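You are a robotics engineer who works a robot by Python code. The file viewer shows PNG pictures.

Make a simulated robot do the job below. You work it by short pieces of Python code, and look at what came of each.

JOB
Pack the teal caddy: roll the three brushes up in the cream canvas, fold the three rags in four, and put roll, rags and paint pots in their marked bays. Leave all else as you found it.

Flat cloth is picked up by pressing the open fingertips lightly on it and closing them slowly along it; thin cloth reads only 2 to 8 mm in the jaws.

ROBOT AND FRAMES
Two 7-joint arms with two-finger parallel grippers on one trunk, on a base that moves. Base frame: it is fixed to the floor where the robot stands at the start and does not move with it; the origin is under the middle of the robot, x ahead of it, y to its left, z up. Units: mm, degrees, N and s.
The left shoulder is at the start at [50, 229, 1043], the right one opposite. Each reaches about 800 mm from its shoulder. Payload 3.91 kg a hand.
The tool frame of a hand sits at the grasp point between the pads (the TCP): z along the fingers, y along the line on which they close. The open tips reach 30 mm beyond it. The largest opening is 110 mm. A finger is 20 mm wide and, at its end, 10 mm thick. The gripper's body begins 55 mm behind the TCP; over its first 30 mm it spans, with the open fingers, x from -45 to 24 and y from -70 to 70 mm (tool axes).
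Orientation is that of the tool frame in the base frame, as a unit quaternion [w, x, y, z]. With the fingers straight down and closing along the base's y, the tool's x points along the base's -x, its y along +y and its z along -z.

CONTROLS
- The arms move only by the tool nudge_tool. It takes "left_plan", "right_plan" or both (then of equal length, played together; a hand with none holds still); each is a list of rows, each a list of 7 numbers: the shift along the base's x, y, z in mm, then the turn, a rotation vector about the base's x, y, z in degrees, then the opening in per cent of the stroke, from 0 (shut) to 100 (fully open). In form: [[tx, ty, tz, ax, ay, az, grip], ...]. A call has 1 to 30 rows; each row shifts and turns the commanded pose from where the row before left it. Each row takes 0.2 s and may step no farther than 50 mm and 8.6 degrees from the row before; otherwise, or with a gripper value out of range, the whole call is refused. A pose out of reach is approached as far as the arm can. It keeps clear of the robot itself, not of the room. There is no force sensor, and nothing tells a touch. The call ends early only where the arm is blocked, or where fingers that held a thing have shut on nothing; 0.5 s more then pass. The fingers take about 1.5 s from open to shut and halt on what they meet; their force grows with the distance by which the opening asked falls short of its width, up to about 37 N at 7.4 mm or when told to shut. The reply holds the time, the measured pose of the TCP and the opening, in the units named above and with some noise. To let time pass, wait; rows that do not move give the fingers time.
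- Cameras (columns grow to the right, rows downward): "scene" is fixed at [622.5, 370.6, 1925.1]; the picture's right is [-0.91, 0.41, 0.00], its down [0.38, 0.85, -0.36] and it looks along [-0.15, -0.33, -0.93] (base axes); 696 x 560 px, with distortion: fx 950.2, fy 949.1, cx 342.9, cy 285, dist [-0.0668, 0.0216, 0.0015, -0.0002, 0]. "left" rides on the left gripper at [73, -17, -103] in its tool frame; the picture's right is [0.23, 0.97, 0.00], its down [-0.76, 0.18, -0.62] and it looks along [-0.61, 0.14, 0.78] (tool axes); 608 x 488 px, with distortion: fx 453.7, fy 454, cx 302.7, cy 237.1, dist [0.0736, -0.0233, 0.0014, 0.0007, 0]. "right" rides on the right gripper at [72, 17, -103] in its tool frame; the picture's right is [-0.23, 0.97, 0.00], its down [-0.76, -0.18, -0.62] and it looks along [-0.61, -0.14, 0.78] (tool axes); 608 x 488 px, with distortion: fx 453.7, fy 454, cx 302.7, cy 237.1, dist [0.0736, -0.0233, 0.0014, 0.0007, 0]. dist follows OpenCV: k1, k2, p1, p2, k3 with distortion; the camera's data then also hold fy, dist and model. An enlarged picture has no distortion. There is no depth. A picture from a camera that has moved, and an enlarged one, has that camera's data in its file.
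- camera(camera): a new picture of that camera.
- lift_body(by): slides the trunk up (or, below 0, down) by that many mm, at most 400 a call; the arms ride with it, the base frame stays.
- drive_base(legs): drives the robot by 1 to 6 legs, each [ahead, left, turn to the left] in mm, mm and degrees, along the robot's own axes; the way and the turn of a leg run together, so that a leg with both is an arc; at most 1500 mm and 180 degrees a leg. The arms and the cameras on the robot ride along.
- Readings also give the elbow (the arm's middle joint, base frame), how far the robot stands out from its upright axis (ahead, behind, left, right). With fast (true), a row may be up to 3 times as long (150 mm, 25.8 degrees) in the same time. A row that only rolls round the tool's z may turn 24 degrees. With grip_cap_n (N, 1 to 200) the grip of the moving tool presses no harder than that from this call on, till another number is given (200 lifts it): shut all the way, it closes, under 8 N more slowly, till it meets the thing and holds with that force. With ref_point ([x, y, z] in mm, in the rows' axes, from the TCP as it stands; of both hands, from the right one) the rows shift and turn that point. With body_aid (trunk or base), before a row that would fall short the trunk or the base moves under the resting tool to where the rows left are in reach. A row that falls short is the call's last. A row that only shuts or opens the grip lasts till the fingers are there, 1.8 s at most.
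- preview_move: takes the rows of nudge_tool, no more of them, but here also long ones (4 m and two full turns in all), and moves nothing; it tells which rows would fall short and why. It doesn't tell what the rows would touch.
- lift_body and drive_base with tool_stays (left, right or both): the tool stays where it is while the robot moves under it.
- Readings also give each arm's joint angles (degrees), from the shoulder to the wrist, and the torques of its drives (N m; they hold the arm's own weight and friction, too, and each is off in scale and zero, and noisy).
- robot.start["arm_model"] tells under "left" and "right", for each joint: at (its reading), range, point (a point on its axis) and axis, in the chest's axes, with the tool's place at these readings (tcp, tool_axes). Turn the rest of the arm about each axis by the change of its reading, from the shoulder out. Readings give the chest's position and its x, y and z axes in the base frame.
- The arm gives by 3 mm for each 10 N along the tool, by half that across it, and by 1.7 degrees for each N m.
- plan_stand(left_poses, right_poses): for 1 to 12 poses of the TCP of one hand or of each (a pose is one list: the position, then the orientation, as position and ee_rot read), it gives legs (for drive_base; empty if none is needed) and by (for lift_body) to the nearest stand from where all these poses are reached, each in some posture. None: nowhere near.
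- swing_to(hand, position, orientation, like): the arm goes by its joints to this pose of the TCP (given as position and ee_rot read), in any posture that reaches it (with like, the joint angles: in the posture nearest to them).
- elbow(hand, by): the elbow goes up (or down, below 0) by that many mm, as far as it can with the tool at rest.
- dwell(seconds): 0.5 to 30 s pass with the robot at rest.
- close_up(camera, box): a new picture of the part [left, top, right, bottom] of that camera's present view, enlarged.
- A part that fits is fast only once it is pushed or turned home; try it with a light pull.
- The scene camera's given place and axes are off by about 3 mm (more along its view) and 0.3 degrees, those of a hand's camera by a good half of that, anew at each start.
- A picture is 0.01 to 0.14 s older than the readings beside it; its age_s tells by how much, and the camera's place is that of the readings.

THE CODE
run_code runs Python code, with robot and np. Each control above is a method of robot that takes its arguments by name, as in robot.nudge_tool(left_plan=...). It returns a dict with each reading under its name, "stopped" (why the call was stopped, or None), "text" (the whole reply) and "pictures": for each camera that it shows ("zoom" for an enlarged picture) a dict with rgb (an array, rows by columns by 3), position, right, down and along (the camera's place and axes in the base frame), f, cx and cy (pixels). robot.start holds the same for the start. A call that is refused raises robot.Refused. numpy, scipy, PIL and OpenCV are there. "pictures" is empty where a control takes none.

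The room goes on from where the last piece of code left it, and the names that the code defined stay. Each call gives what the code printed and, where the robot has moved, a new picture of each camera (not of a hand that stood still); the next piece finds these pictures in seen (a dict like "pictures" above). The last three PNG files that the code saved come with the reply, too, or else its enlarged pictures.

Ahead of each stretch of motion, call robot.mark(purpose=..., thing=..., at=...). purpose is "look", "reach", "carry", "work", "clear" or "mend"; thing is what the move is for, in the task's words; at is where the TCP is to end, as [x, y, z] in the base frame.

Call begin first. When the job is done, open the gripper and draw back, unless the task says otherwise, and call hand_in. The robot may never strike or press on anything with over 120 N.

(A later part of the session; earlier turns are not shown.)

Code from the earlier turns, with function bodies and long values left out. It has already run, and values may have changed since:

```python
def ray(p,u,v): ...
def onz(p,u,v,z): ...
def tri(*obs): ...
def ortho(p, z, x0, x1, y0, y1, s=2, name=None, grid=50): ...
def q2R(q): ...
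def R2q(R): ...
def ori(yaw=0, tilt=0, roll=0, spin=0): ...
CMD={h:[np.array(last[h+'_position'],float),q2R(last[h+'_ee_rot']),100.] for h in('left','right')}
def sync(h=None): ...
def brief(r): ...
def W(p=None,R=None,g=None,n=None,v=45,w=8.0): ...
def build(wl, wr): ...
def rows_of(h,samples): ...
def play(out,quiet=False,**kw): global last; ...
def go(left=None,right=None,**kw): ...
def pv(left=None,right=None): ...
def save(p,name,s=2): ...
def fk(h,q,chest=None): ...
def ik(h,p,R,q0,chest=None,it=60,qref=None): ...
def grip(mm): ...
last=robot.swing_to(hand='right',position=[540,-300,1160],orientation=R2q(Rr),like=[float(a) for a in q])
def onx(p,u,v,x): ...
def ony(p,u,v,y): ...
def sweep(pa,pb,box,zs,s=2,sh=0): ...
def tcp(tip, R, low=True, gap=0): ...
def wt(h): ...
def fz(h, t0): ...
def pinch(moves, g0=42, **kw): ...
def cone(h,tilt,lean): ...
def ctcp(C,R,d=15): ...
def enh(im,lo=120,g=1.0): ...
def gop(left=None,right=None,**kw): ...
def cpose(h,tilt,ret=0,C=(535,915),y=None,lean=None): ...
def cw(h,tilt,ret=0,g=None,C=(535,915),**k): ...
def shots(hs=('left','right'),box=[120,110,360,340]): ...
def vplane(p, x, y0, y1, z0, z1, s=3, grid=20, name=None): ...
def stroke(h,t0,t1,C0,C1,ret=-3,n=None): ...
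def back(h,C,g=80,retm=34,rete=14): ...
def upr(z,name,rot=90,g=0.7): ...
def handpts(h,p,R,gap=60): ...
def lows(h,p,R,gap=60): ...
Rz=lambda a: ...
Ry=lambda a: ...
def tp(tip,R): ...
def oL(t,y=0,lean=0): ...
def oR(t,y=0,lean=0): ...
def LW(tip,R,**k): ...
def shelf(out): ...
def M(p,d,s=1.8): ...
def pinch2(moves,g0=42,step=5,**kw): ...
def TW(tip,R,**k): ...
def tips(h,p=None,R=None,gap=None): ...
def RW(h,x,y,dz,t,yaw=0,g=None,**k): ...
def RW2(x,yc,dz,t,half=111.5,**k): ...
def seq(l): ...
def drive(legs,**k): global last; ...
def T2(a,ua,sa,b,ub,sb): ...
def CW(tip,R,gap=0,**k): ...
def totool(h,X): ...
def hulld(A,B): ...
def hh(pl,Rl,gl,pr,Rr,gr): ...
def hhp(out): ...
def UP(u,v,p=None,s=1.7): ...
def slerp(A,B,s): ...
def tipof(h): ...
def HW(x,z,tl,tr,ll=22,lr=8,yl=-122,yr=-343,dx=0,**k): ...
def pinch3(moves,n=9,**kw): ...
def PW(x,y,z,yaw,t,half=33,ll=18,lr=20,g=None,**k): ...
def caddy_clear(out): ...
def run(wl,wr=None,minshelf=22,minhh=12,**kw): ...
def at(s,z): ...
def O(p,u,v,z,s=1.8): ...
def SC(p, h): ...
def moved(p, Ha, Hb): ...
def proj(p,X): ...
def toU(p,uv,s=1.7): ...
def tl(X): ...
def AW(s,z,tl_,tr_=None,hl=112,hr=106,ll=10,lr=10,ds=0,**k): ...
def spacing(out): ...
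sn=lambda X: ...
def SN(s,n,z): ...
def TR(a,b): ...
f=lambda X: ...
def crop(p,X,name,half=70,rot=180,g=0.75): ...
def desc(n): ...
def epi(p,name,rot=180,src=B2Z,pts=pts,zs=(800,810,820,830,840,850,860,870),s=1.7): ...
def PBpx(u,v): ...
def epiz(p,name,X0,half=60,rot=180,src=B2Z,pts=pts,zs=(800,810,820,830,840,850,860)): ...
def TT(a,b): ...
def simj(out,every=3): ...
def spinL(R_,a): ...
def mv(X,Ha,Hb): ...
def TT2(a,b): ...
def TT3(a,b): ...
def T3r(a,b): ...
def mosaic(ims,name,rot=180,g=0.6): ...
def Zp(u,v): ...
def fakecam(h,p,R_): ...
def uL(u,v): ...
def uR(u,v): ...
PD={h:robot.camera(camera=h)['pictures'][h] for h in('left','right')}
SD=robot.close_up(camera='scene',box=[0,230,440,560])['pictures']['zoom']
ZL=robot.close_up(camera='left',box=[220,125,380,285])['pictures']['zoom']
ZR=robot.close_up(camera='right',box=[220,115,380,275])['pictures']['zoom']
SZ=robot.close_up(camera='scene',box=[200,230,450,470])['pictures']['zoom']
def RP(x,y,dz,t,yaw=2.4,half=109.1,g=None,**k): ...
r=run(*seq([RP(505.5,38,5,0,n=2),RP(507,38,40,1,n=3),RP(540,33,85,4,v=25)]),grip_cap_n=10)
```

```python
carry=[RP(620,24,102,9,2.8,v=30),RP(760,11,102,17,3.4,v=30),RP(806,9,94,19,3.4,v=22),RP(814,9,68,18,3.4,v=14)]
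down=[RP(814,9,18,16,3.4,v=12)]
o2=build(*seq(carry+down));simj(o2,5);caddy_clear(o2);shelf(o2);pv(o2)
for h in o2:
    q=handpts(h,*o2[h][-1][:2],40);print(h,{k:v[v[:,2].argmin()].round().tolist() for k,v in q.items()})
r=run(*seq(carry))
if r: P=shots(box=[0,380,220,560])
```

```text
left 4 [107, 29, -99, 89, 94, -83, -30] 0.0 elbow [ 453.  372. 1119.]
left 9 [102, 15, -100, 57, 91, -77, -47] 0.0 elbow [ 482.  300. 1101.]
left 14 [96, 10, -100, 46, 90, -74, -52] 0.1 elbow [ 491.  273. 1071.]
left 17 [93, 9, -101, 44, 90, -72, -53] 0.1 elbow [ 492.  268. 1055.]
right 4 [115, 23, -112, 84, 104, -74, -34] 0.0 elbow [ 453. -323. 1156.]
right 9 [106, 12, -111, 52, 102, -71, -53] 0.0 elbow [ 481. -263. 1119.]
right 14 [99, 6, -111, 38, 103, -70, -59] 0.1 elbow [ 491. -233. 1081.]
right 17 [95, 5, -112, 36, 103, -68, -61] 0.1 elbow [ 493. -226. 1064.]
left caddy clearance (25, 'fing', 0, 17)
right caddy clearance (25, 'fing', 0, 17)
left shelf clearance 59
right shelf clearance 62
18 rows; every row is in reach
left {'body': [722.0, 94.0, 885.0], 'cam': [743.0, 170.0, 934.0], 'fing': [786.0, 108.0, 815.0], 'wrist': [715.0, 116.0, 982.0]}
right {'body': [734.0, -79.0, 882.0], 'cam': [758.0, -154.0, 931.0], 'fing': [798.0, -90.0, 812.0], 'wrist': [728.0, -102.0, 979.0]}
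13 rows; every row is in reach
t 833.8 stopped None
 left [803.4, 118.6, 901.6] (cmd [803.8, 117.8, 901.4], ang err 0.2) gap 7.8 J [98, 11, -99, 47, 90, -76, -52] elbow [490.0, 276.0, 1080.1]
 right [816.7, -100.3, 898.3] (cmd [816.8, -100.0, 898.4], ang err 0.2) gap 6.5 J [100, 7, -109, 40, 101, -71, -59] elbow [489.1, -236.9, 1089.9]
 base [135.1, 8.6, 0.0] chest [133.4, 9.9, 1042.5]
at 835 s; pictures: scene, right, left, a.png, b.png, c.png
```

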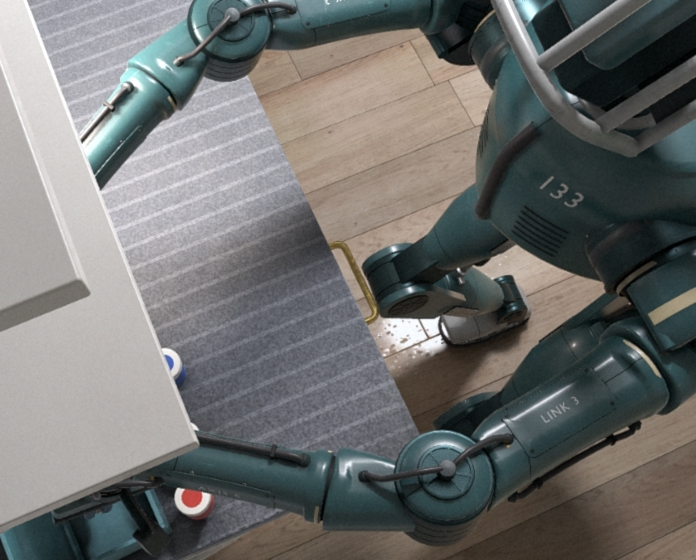

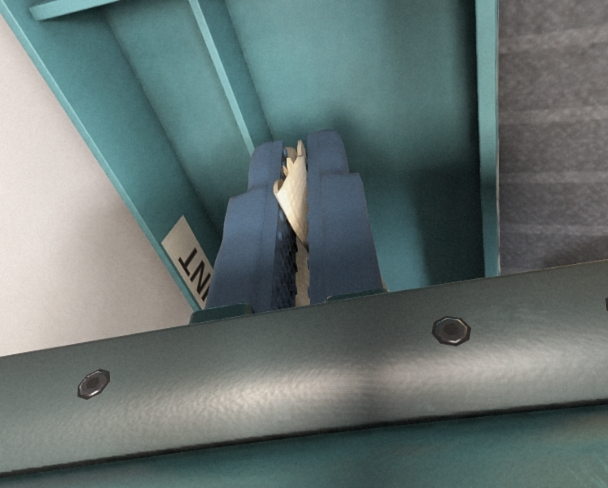

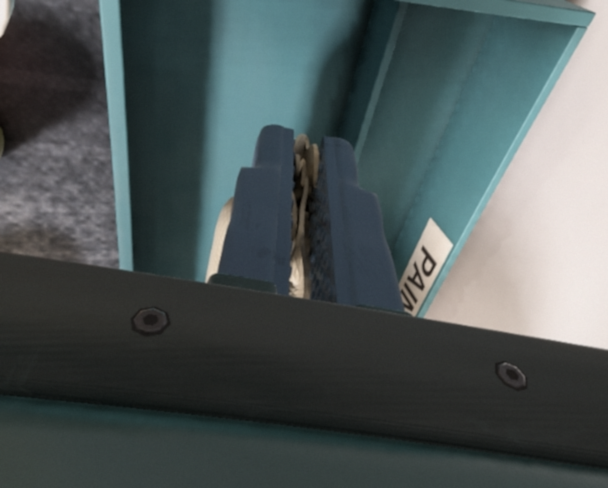

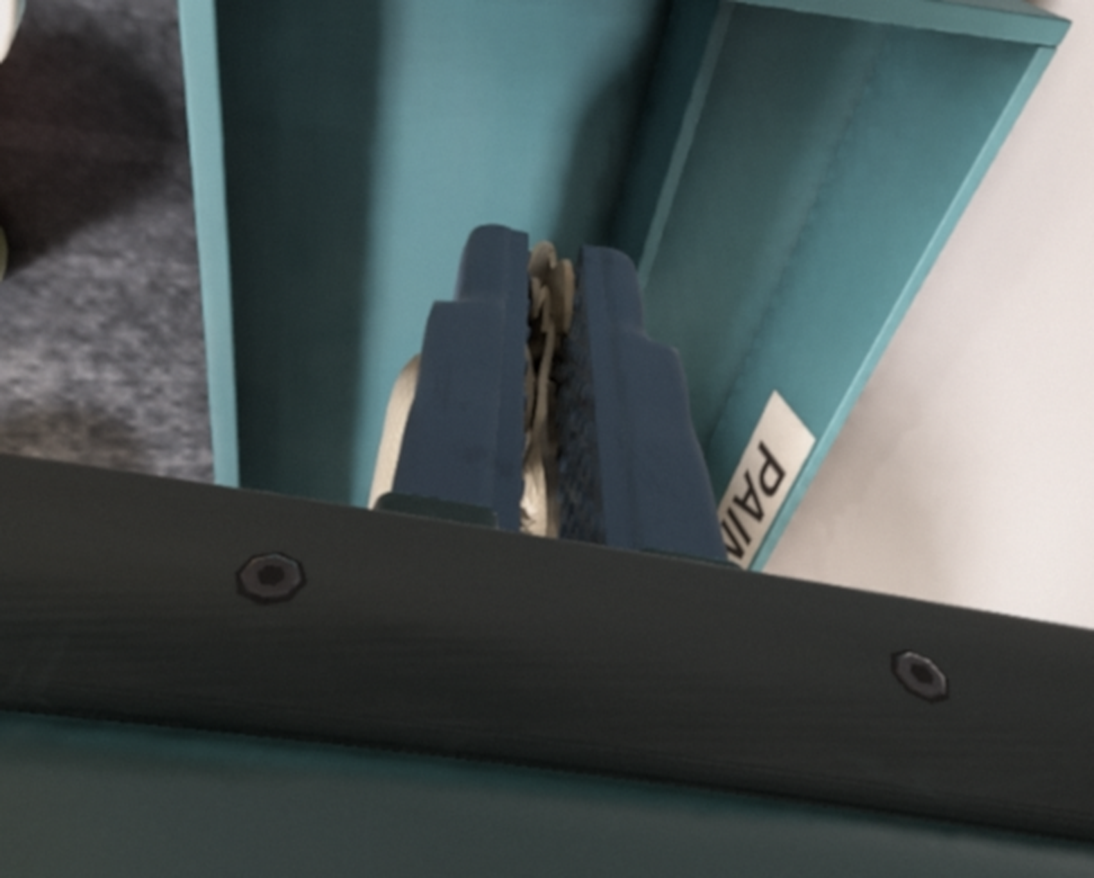

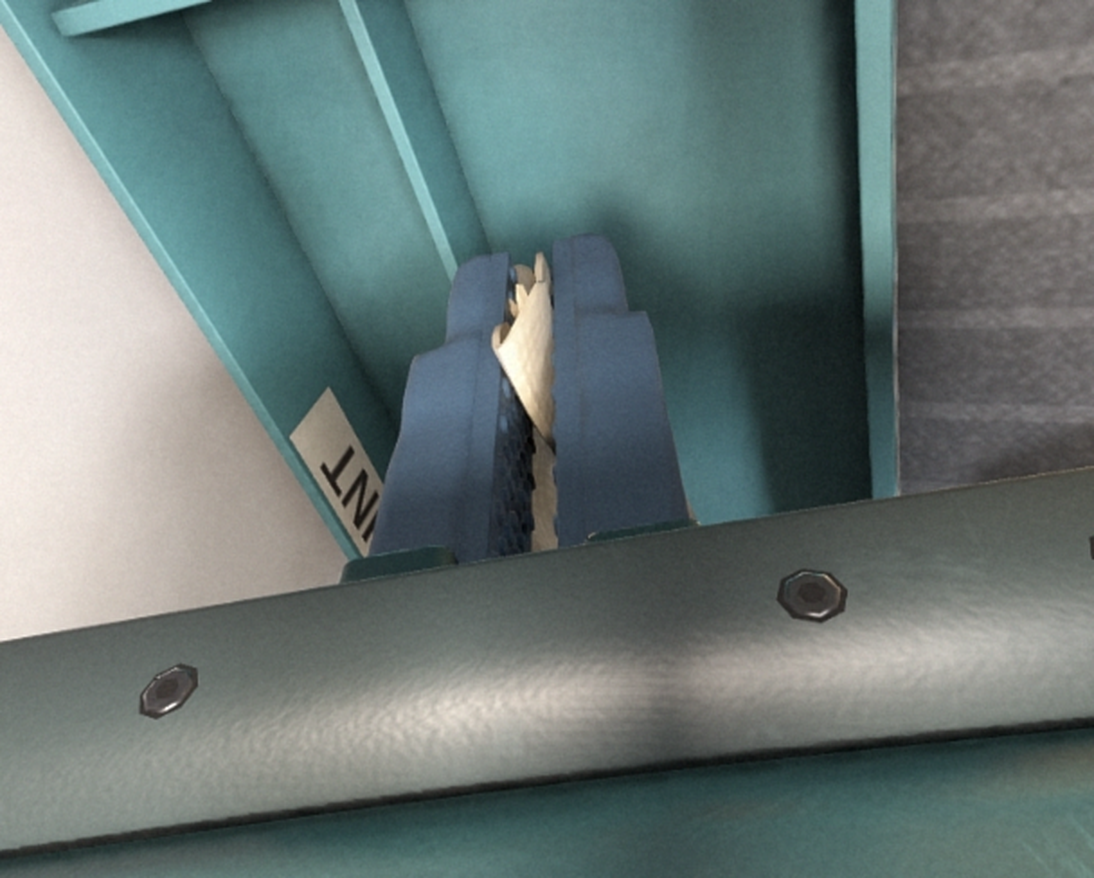

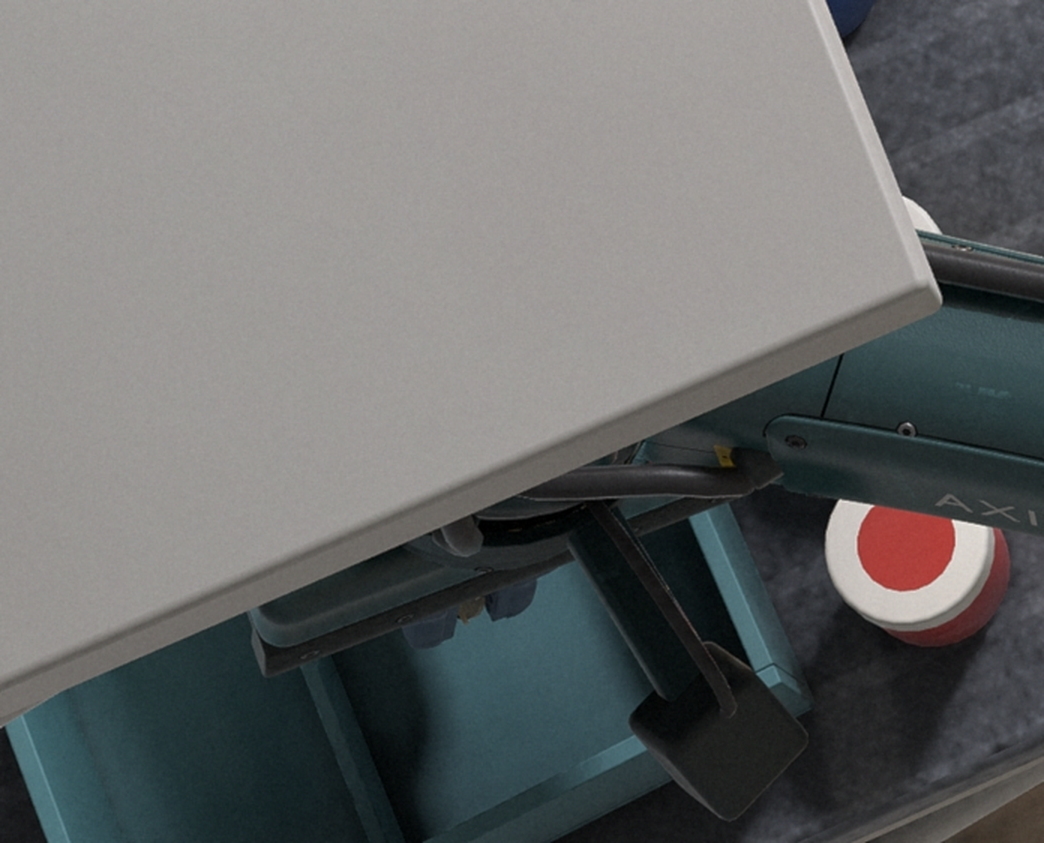

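```python
for z in(842,848):
    print(z,'L front inner',O(P['left'],218,0,z).round(1),O(P['left'],238,485,z).round(1),'back-left inner',O(P['left'],1040,47,z).round(1),'R front inner',O(P['right'],857,0,z).round(1),O(P['right'],872,497,z).round(1),'R back inner',O(P['right'],70,35,z).round(1))
for z in(821,826): print(z,'L div',O(P['left'],722,5,z).round(1),O(P['left'],640,270,z).round(1),'R div',O(P['right'],355,0,z).round(1),O(P['right'],458,265,z).round(1))
for z in(802,806): print(z,'R div foot',O(P['right'],403,0,z).round(1),O(P['right'],490,245,z).round(1),'R back foot',O(P['right'],185,10,z).round(1),O(P['right'],385,405,z).round(1),'L back foot',O(P['left'],878,50,z).round(1),O(P['left'],720,420,z).round(1))
print('label corner L',T2(P['left'],(777,392),1.8,PD['left'],(740,42),1.8),T2(P['left'],(814,440),1.8,PD['left'],(779,70),1.8))
print('label corner R',T2(P['right'],(329,388),1.8,PD['right'],(336,66),1.8),T2(P['right'],(290,437),1.8,PD['right'],(297,92),1.8))
print('back-left inner',tri((P['left'],1040/1.8,47/1.8),(PD['right'],466/1.8,433/1.8)))
```

```text
842 L front inner [757.9 149.2 842. ] [762.4  41.8 842. ] back-left inner [928.9 169.  842. ] R front inner [ 774.5 -132.6  842. ] [768.6 -22.9 842. ] R back inner [ 933.6 -147.3  842. ]
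848 L front inner [757.7 150.8 848. ] [762.1  47.6 848. ] back-left inner [922.  169.8 848. ] R front inner [ 774.3 -134.2  848. ] [768.6 -28.9 848. ] R back inner [ 927.  -148.4  848. ]
821 L div [859.9 161.1 821. ] [863.1  96.5 821. ] R div [ 875.7 -141.4  821. ] [871.2 -77.6 821. ]
826 L div [856.9 161.9 826. ] [859.9  99.1 826. ] R div [ 872.5 -142.3  826. ] [868.2 -80.4 826. ]
802 R div foot [ 875.  -136.3  802. ] [870.6 -72.9 802. ] R back foot [ 936.8 -141.9  802. ] [928.6 -12.6 802. ] L back foot [921.7 155.4 802. ] [929.2  28.  802. ]
806 R div foot [ 872.8 -137.   806. ] [868.4 -75.  806. ] R back foot [ 933.3 -142.5  806. ] [925.3 -16.  806. ] L back foot [918.2 156.1 806. ] [925.6  31.3 806. ]
label corner L (array([919.5,  63.4, 828. ]), [2.1, 2.1]) (array([916.2,  64.9, 853.2]), [1.7, 1.7])
label corner R (array([922.2, -42.6, 829.8]), [0.4, 0.4]) (array([921. , -43.6, 853.5]), [0.4, 0.4])
back-left inner (array([921.2, 170. , 846.2]), [1.9, 1.9])
at 835 s; pictures: none, as the robot has not moved
```

```python
r=run(*seq([RP(814.5,9,32,17,3.4,v=14),RP(814.5,9,15,16,3.4,v=7)]))
if r:
    for h in('left','right'): print(np.array(last[h+'_position'])-CMD[h][0])
    P=shots(box=[0,380,220,560])
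```

```text
6 rows; every row is in reach
t 839.3 stopped None
 left [805.0, 119.0, 849.6] (cmd [804.7, 117.9, 848.5], ang err 0.2) gap 7.8 J [93, 9, -101, 44, 90, -72, -53] elbow [493.1, 267.9, 1055.0]
 right [817.3, -100.1, 845.0] (cmd [817.7, -100.0, 845.5], ang err 0.3) gap 6.1 J [95, 4, -113, 35, 103, -68, -61] elbow [493.0, -224.1, 1063.0]
 base [135.2, 8.6, 0.0] chest [133.6, 9.8, 1042.2]
[0.27746986 1.1497612  1.06485965]
[-0.36318086 -0.13430835 -0.53514035]
at 839 s; pictures: scene, right, left, a.png, b.png, c.png
```

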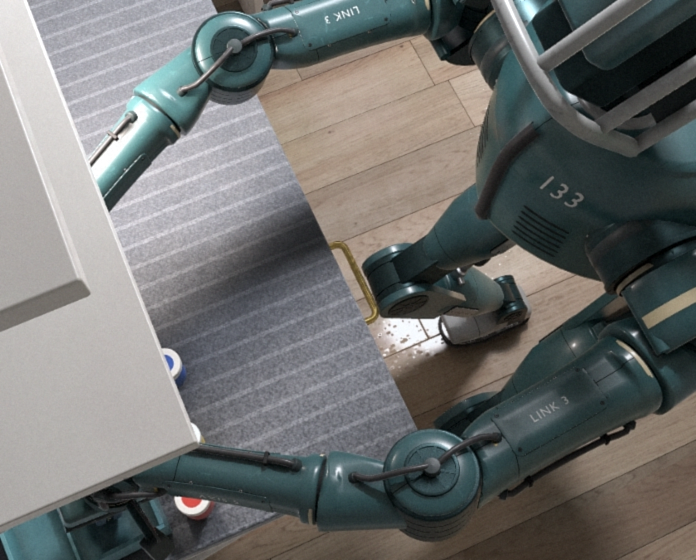

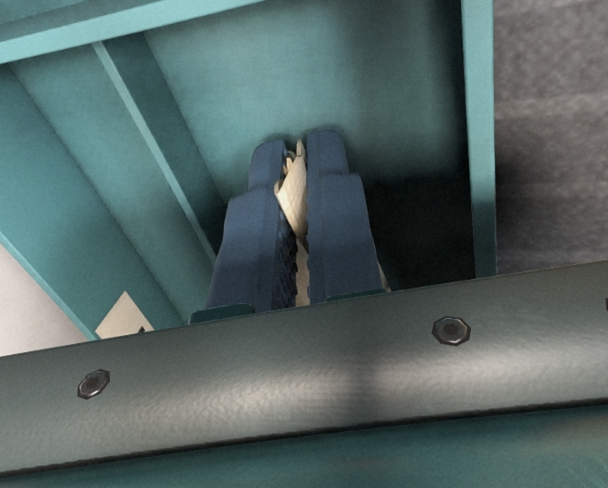

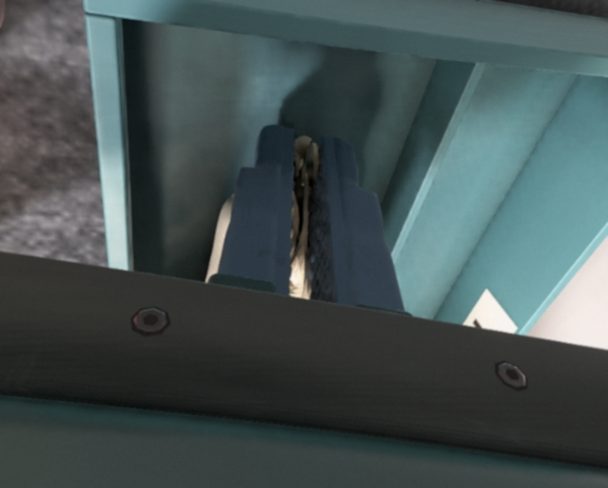

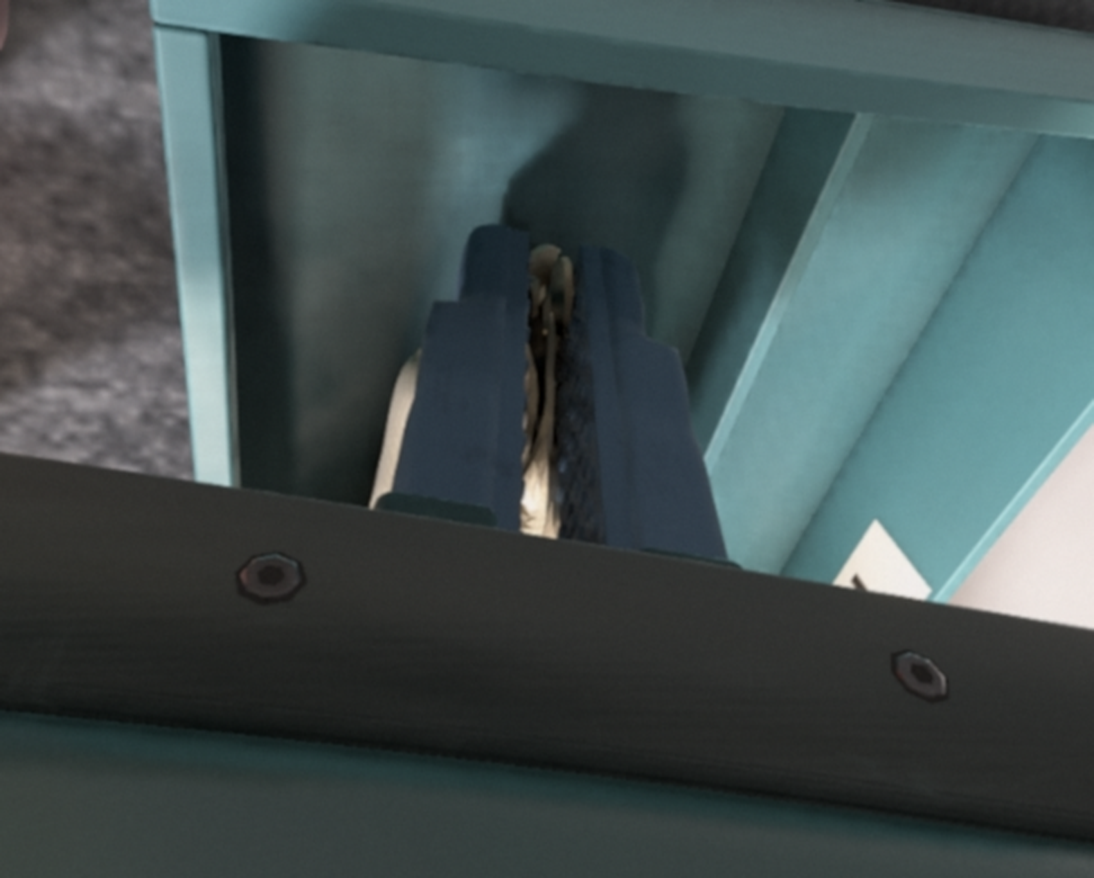

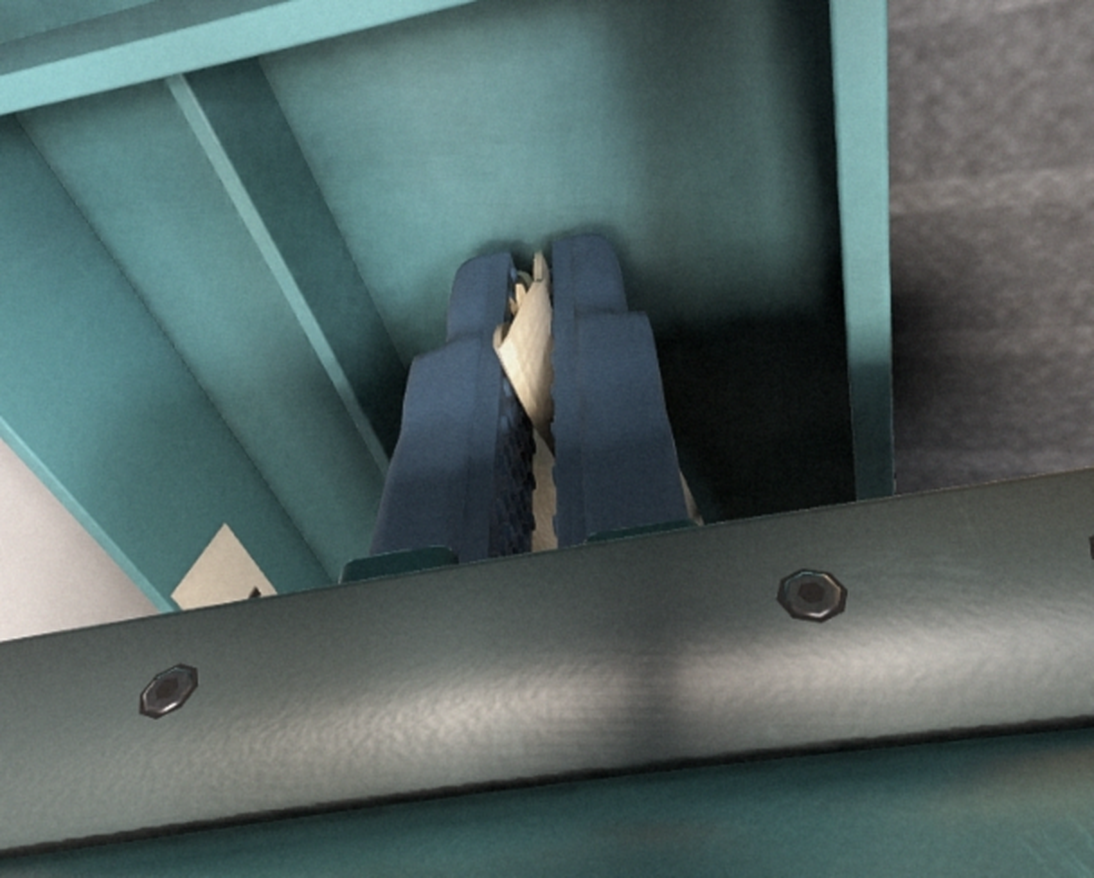

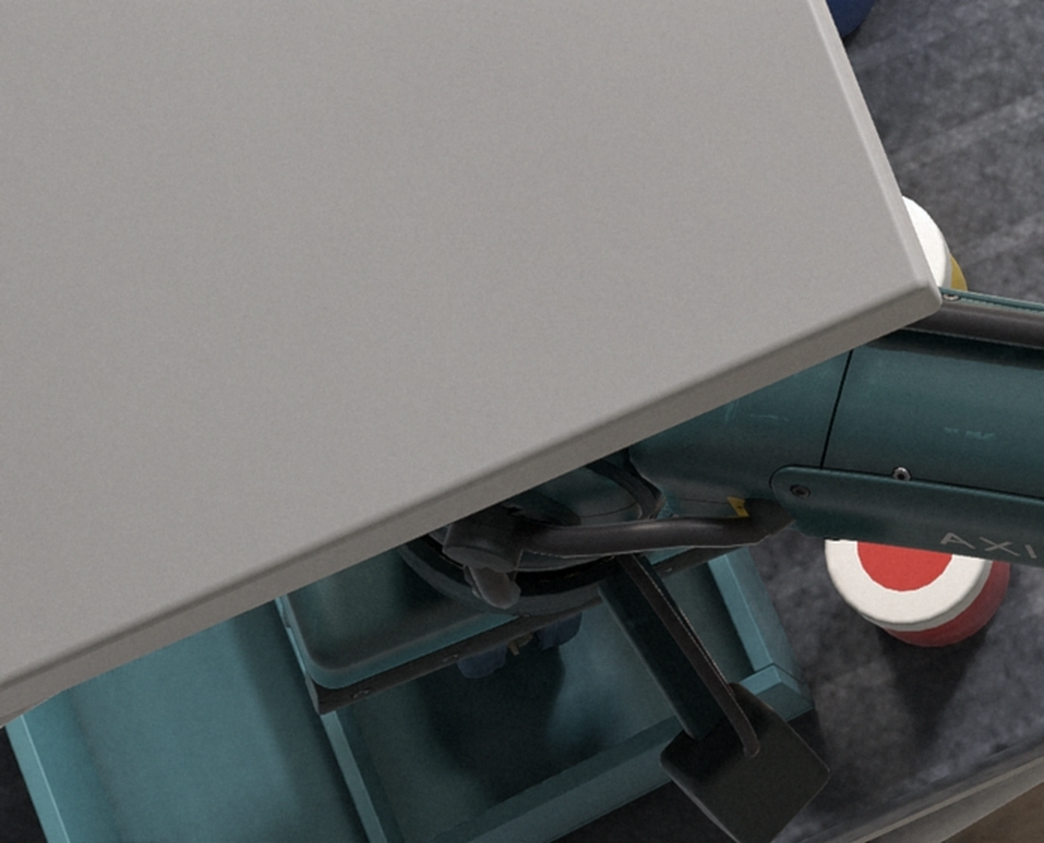

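```python
rel=[RP(814.5,9,12,16,3.4,n=1),RP(814.5,9,13,16,3.4,g=grip(22),n=2),RP(814.5,9,16,16,3.4,half=114,g=grip(40),n=2),RP(813,9,26,16,3.4,half=128,g=grip(46),n=2),RP(790,9,95,20,3.4,half=130,g=grip(56),v=28)]
out=build(*seq(rel));caddy_clear(out)
for h in out: print(h,min(handpts(h,p,R_,g*1.1)['fing'][:,2].min() for p,R_,g in out[h]))
robot.mark(purpose='clear',thing='brush roll',at=[778,139,928])
r=run(out)
if r: P=shots(box=[0,380,220,560])
```

```text
left caddy clearance (4, 'fing', 0, 5)
right caddy clearance (3, 'fing', 0, 6)
left 812.4656824547179
right 809.4656824547179
10 rows; every row is in reach
t 852.0 stopped None
 left [778.1, 139.8, 928.4] (cmd [778.2, 138.7, 928.3], ang err 0.1) gap 55.4 J [102, 20, -100, 62, 89, -76, -46] elbow [477.0, 324.1, 1102.0]
 right [794.0, -121.3, 925.2] (cmd [793.6, -120.8, 925.3], ang err 0.2) gap 55.8 J [107, 15, -113, 56, 102, -69, -52] elbow [475.9, -282.9, 1122.1]
 base [135.2, 8.6, 0.0] chest [133.6, 10.0, 1041.6]
at 852 s; pictures: scene, right, left, a.png, b.png, c.png
```

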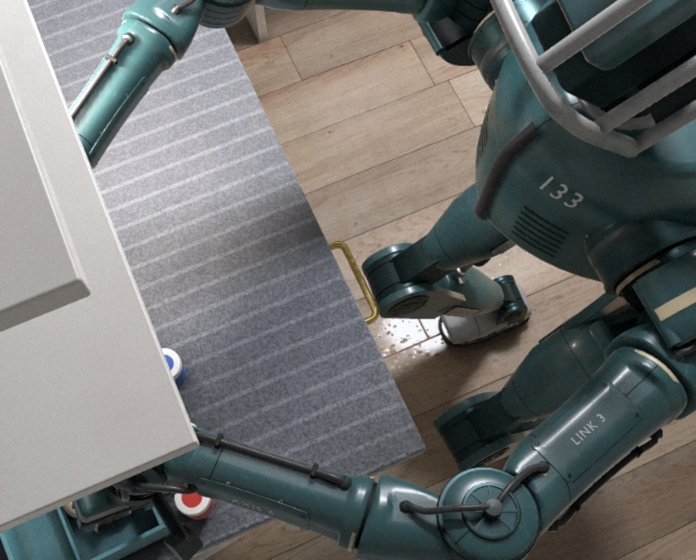

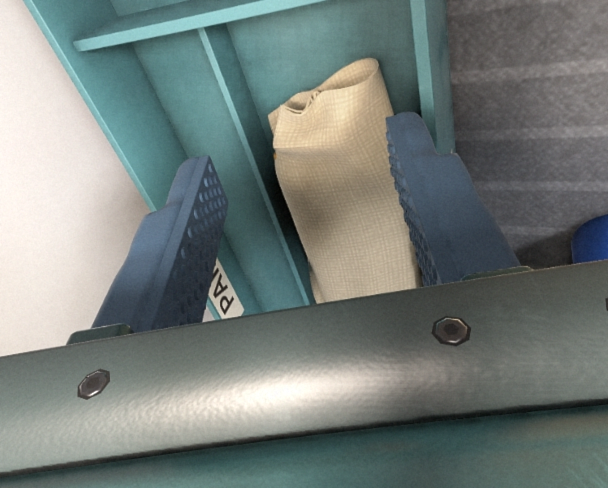

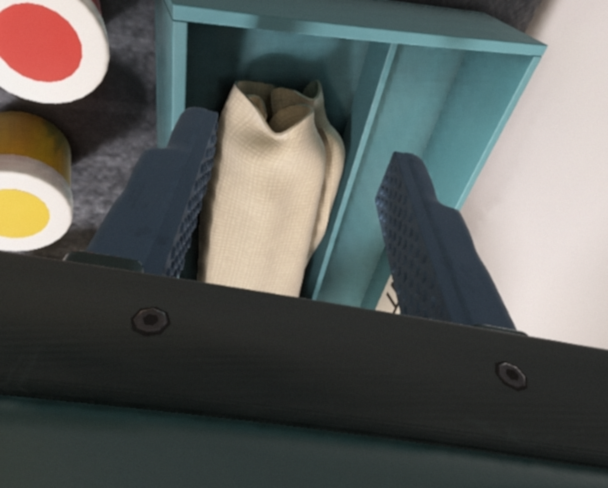

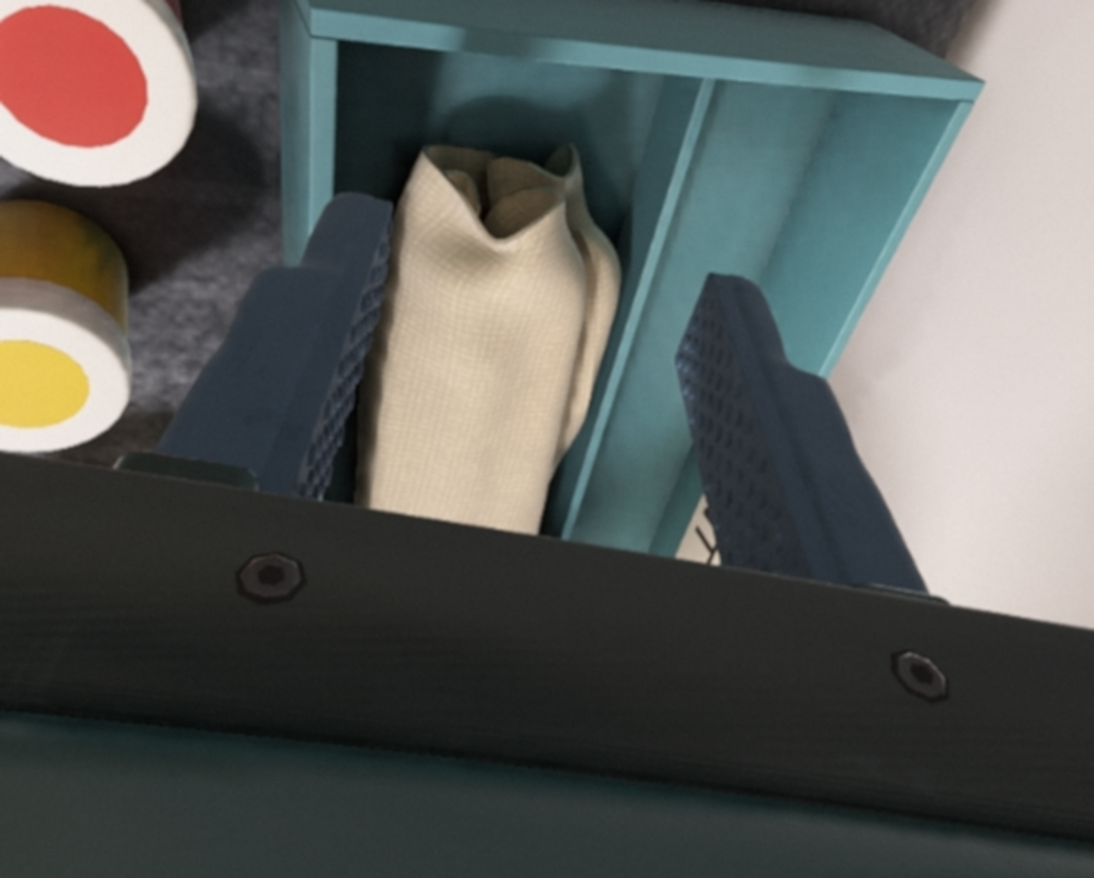

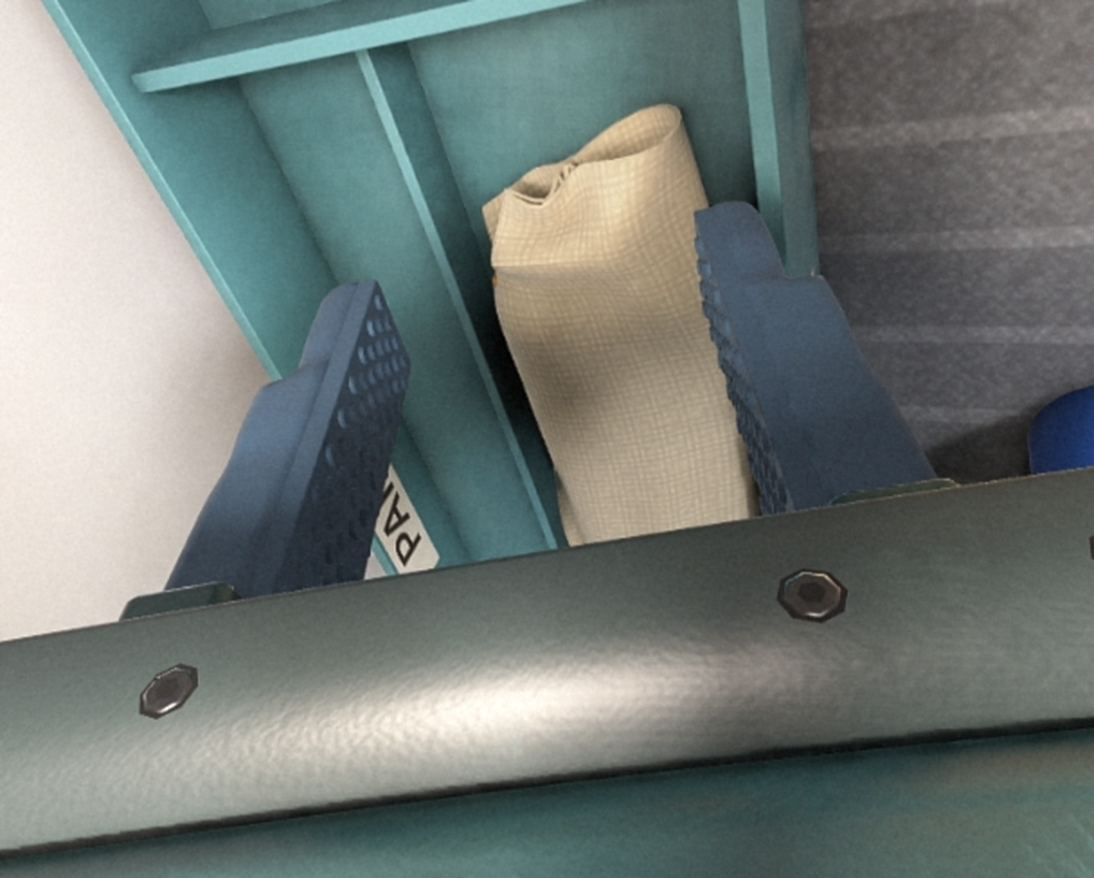

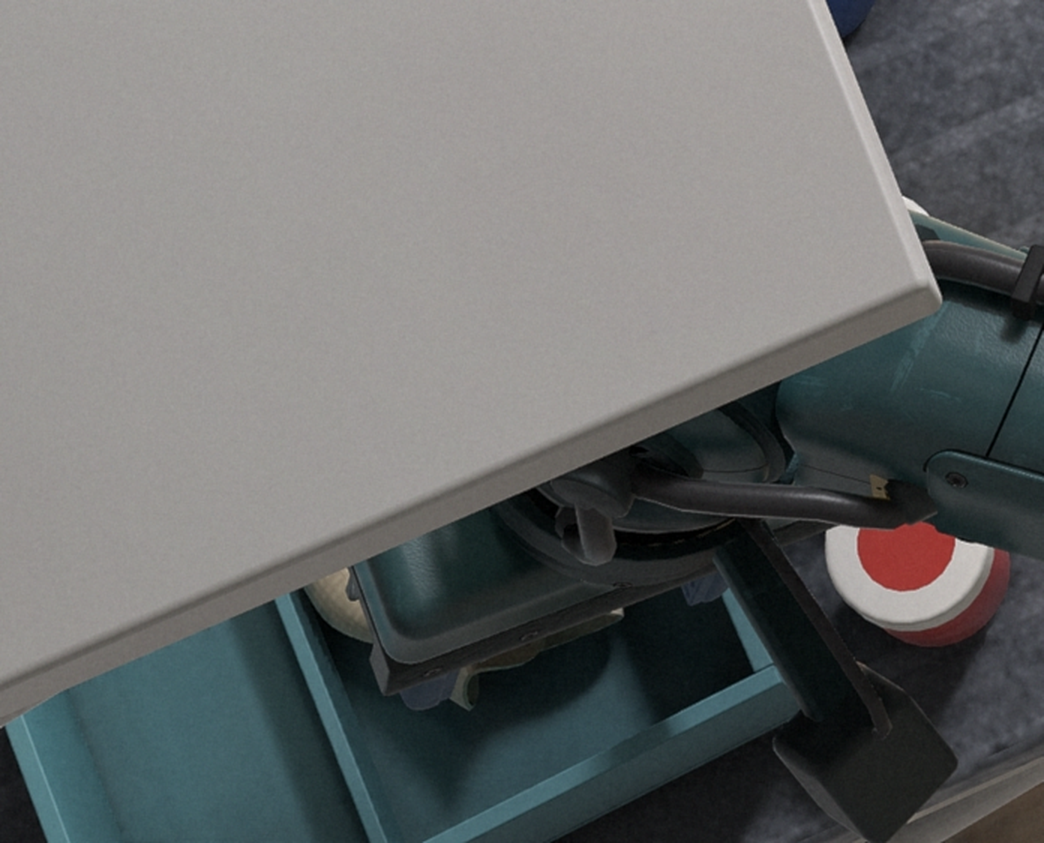

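```python
ZR=robot.close_up(camera='right',box=[240,50,400,200])['pictures']['zoom'];upr(ZR,'a.png',180,0.7)
ZL=robot.close_up(camera='left',box=[200,60,370,220])['pictures']['zoom'];upr(ZL,'b.png',180,0.55)
PE=P
```

```text
at 852 s; pictures: a.png, b.png
```

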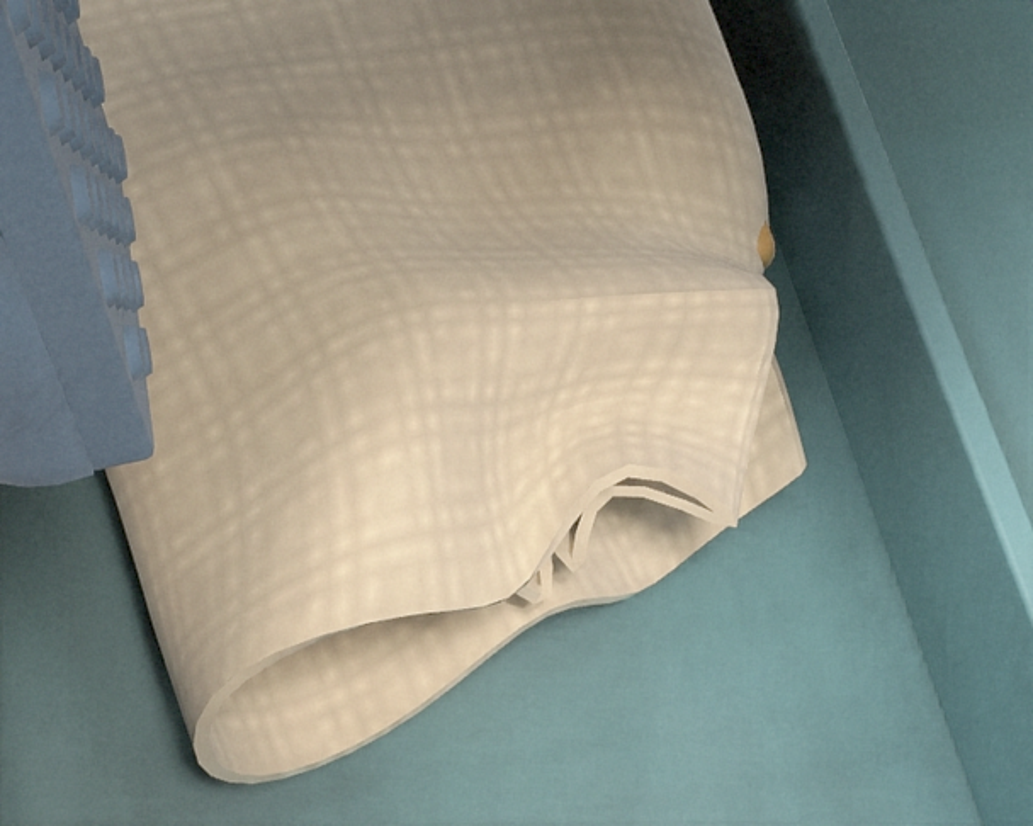

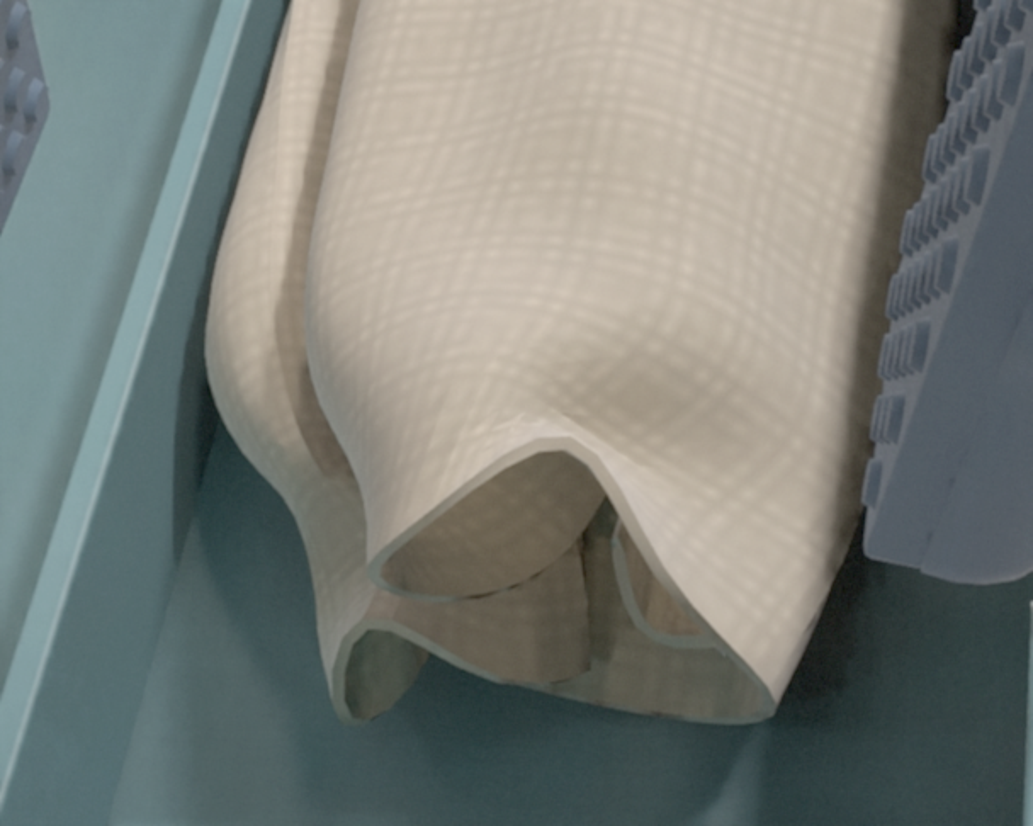

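```python
print('red',O(PE['left'],68,76,849.5).round(1),'yellow',O(PE['left'],28,383,849.5).round(1),T2(PE['left'],(28,383),1.8,PD['left'],(215,59),1.8))
print('red L/S',tri((PE['left'],68/1.8,76/1.8),(SC(SD,'left'),459/1.5,659/1.5)))
def POT(h,x,y,dz,yaw,g=None,**k):
    # hand pose that holds a pot standing at (x,y), its foot dz over the table
    R_=ori(yaw,40);z=(840.5 if h=='left' else 838.5)+dz
    return TW(np.array([x,y,z])+R_.apply([0,0,9]),R_,g=g,**k)
wl=[POT('left',708,152,42,-10,g=grip(58),v=30)];wr=[POT('right',686,-13,42,14,g=grip(58),v=30)]
out=build(wl,wr);simj(out,4);hhp(out);caddy_clear(out)
for h in out: print(h,{k:round(min(handpts(h,p,R_,g*1.1)[k][:,2].min() for p,R_,g in out[h])) for k in('body','cam','fing')})
o2=build(wl+[POT('left',712,152,0,-10)],wr+[POT('right',690,-12,0,14)]);hhp(o2);pv(o2)
o3=build([POT('left',892,115,5,-5)],[POT('right',903,-90,5,6)]);pv(o3);o4=build([POT('left',896,46,5,-8)],None);pv(o4)
```

```text
red [711.8 148.9 849.5] yellow [697.8  80.9 849.5] (array([697.8,  83.3, 851.1]), [1.0, 1.0])
red L/S (array([711.4, 150.9, 853. ]), [1.0, 1.0])
left 3 [102, 30, -100, 81, 84, -67, -8] 0.0 elbow [ 456.  378. 1096.]
left 7 [101, 38, -101, 97, 72, -62, 33] 0.0 elbow [ 435.  416. 1086.]
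left 10 [98, 42, -100, 107, 59, -63, 64] 0.0 elbow [ 423.  434. 1073.]
right 3 [111, 22, -115, 78, 96, -57, -8] 0.0 elbow [ 462. -316. 1139.]
right 7 [115, 22, -119, 94, 81, -49, 43] 0.0 elbow [ 455. -320. 1155.]
right 10 [114, 20, -119, 103, 65, -53, 83] 0.0 elbow [ 459. -307. 1156.]
hand-hand (45, 'body', 'body', 10)
left caddy clearance (37, 'fing', 0, 1)
right caddy clearance (36, 'fing', 0, 0)
left {'body': 925, 'cam': 911, 'fing': 869}
right {'body': 923, 'cam': 909, 'fing': 867}
hand-hand (44, 'body', 'body', 11)
12 rows; every row is in reach
11 rows; every row is in reach
11 rows; every row is in reach
at 852 s; pictures: scene
```

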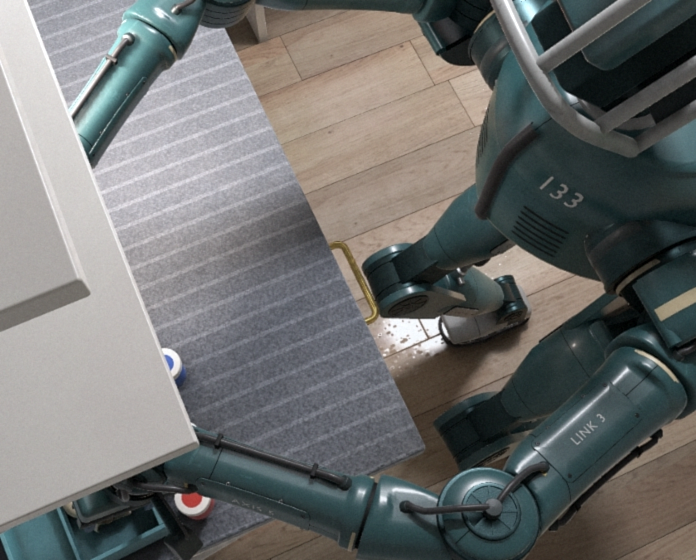

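```python
robot.mark(purpose='reach',thing='paint pots (red and blue)',at=[698,153,857])
r=run(out,grip_cap_n=18)
if r: P=shots(box=[130,330,260,540])
```

```text
11 rows; every row is in reach
t 854.7 stopped None
 left [694.2, 154.8, 899.4] (cmd [694.7, 154.3, 898.6], ang err 0.1) gap 58.5 J [98, 43, -99, 107, 59, -63, 64] elbow [423.1, 435.0, 1071.1]
 right [672.7, -17.1, 896.8] (cmd [672.9, -16.3, 896.6], ang err 0.2) gap 55.8 J [113, 20, -117, 104, 64, -54, 82] elbow [459.9, -312.0, 1147.9]
 base [135.2, 8.6, 0.0] chest [133.8, 9.8, 1040.9]
at 855 s; pictures: scene, right, left, a.png, b.png, c.png
```

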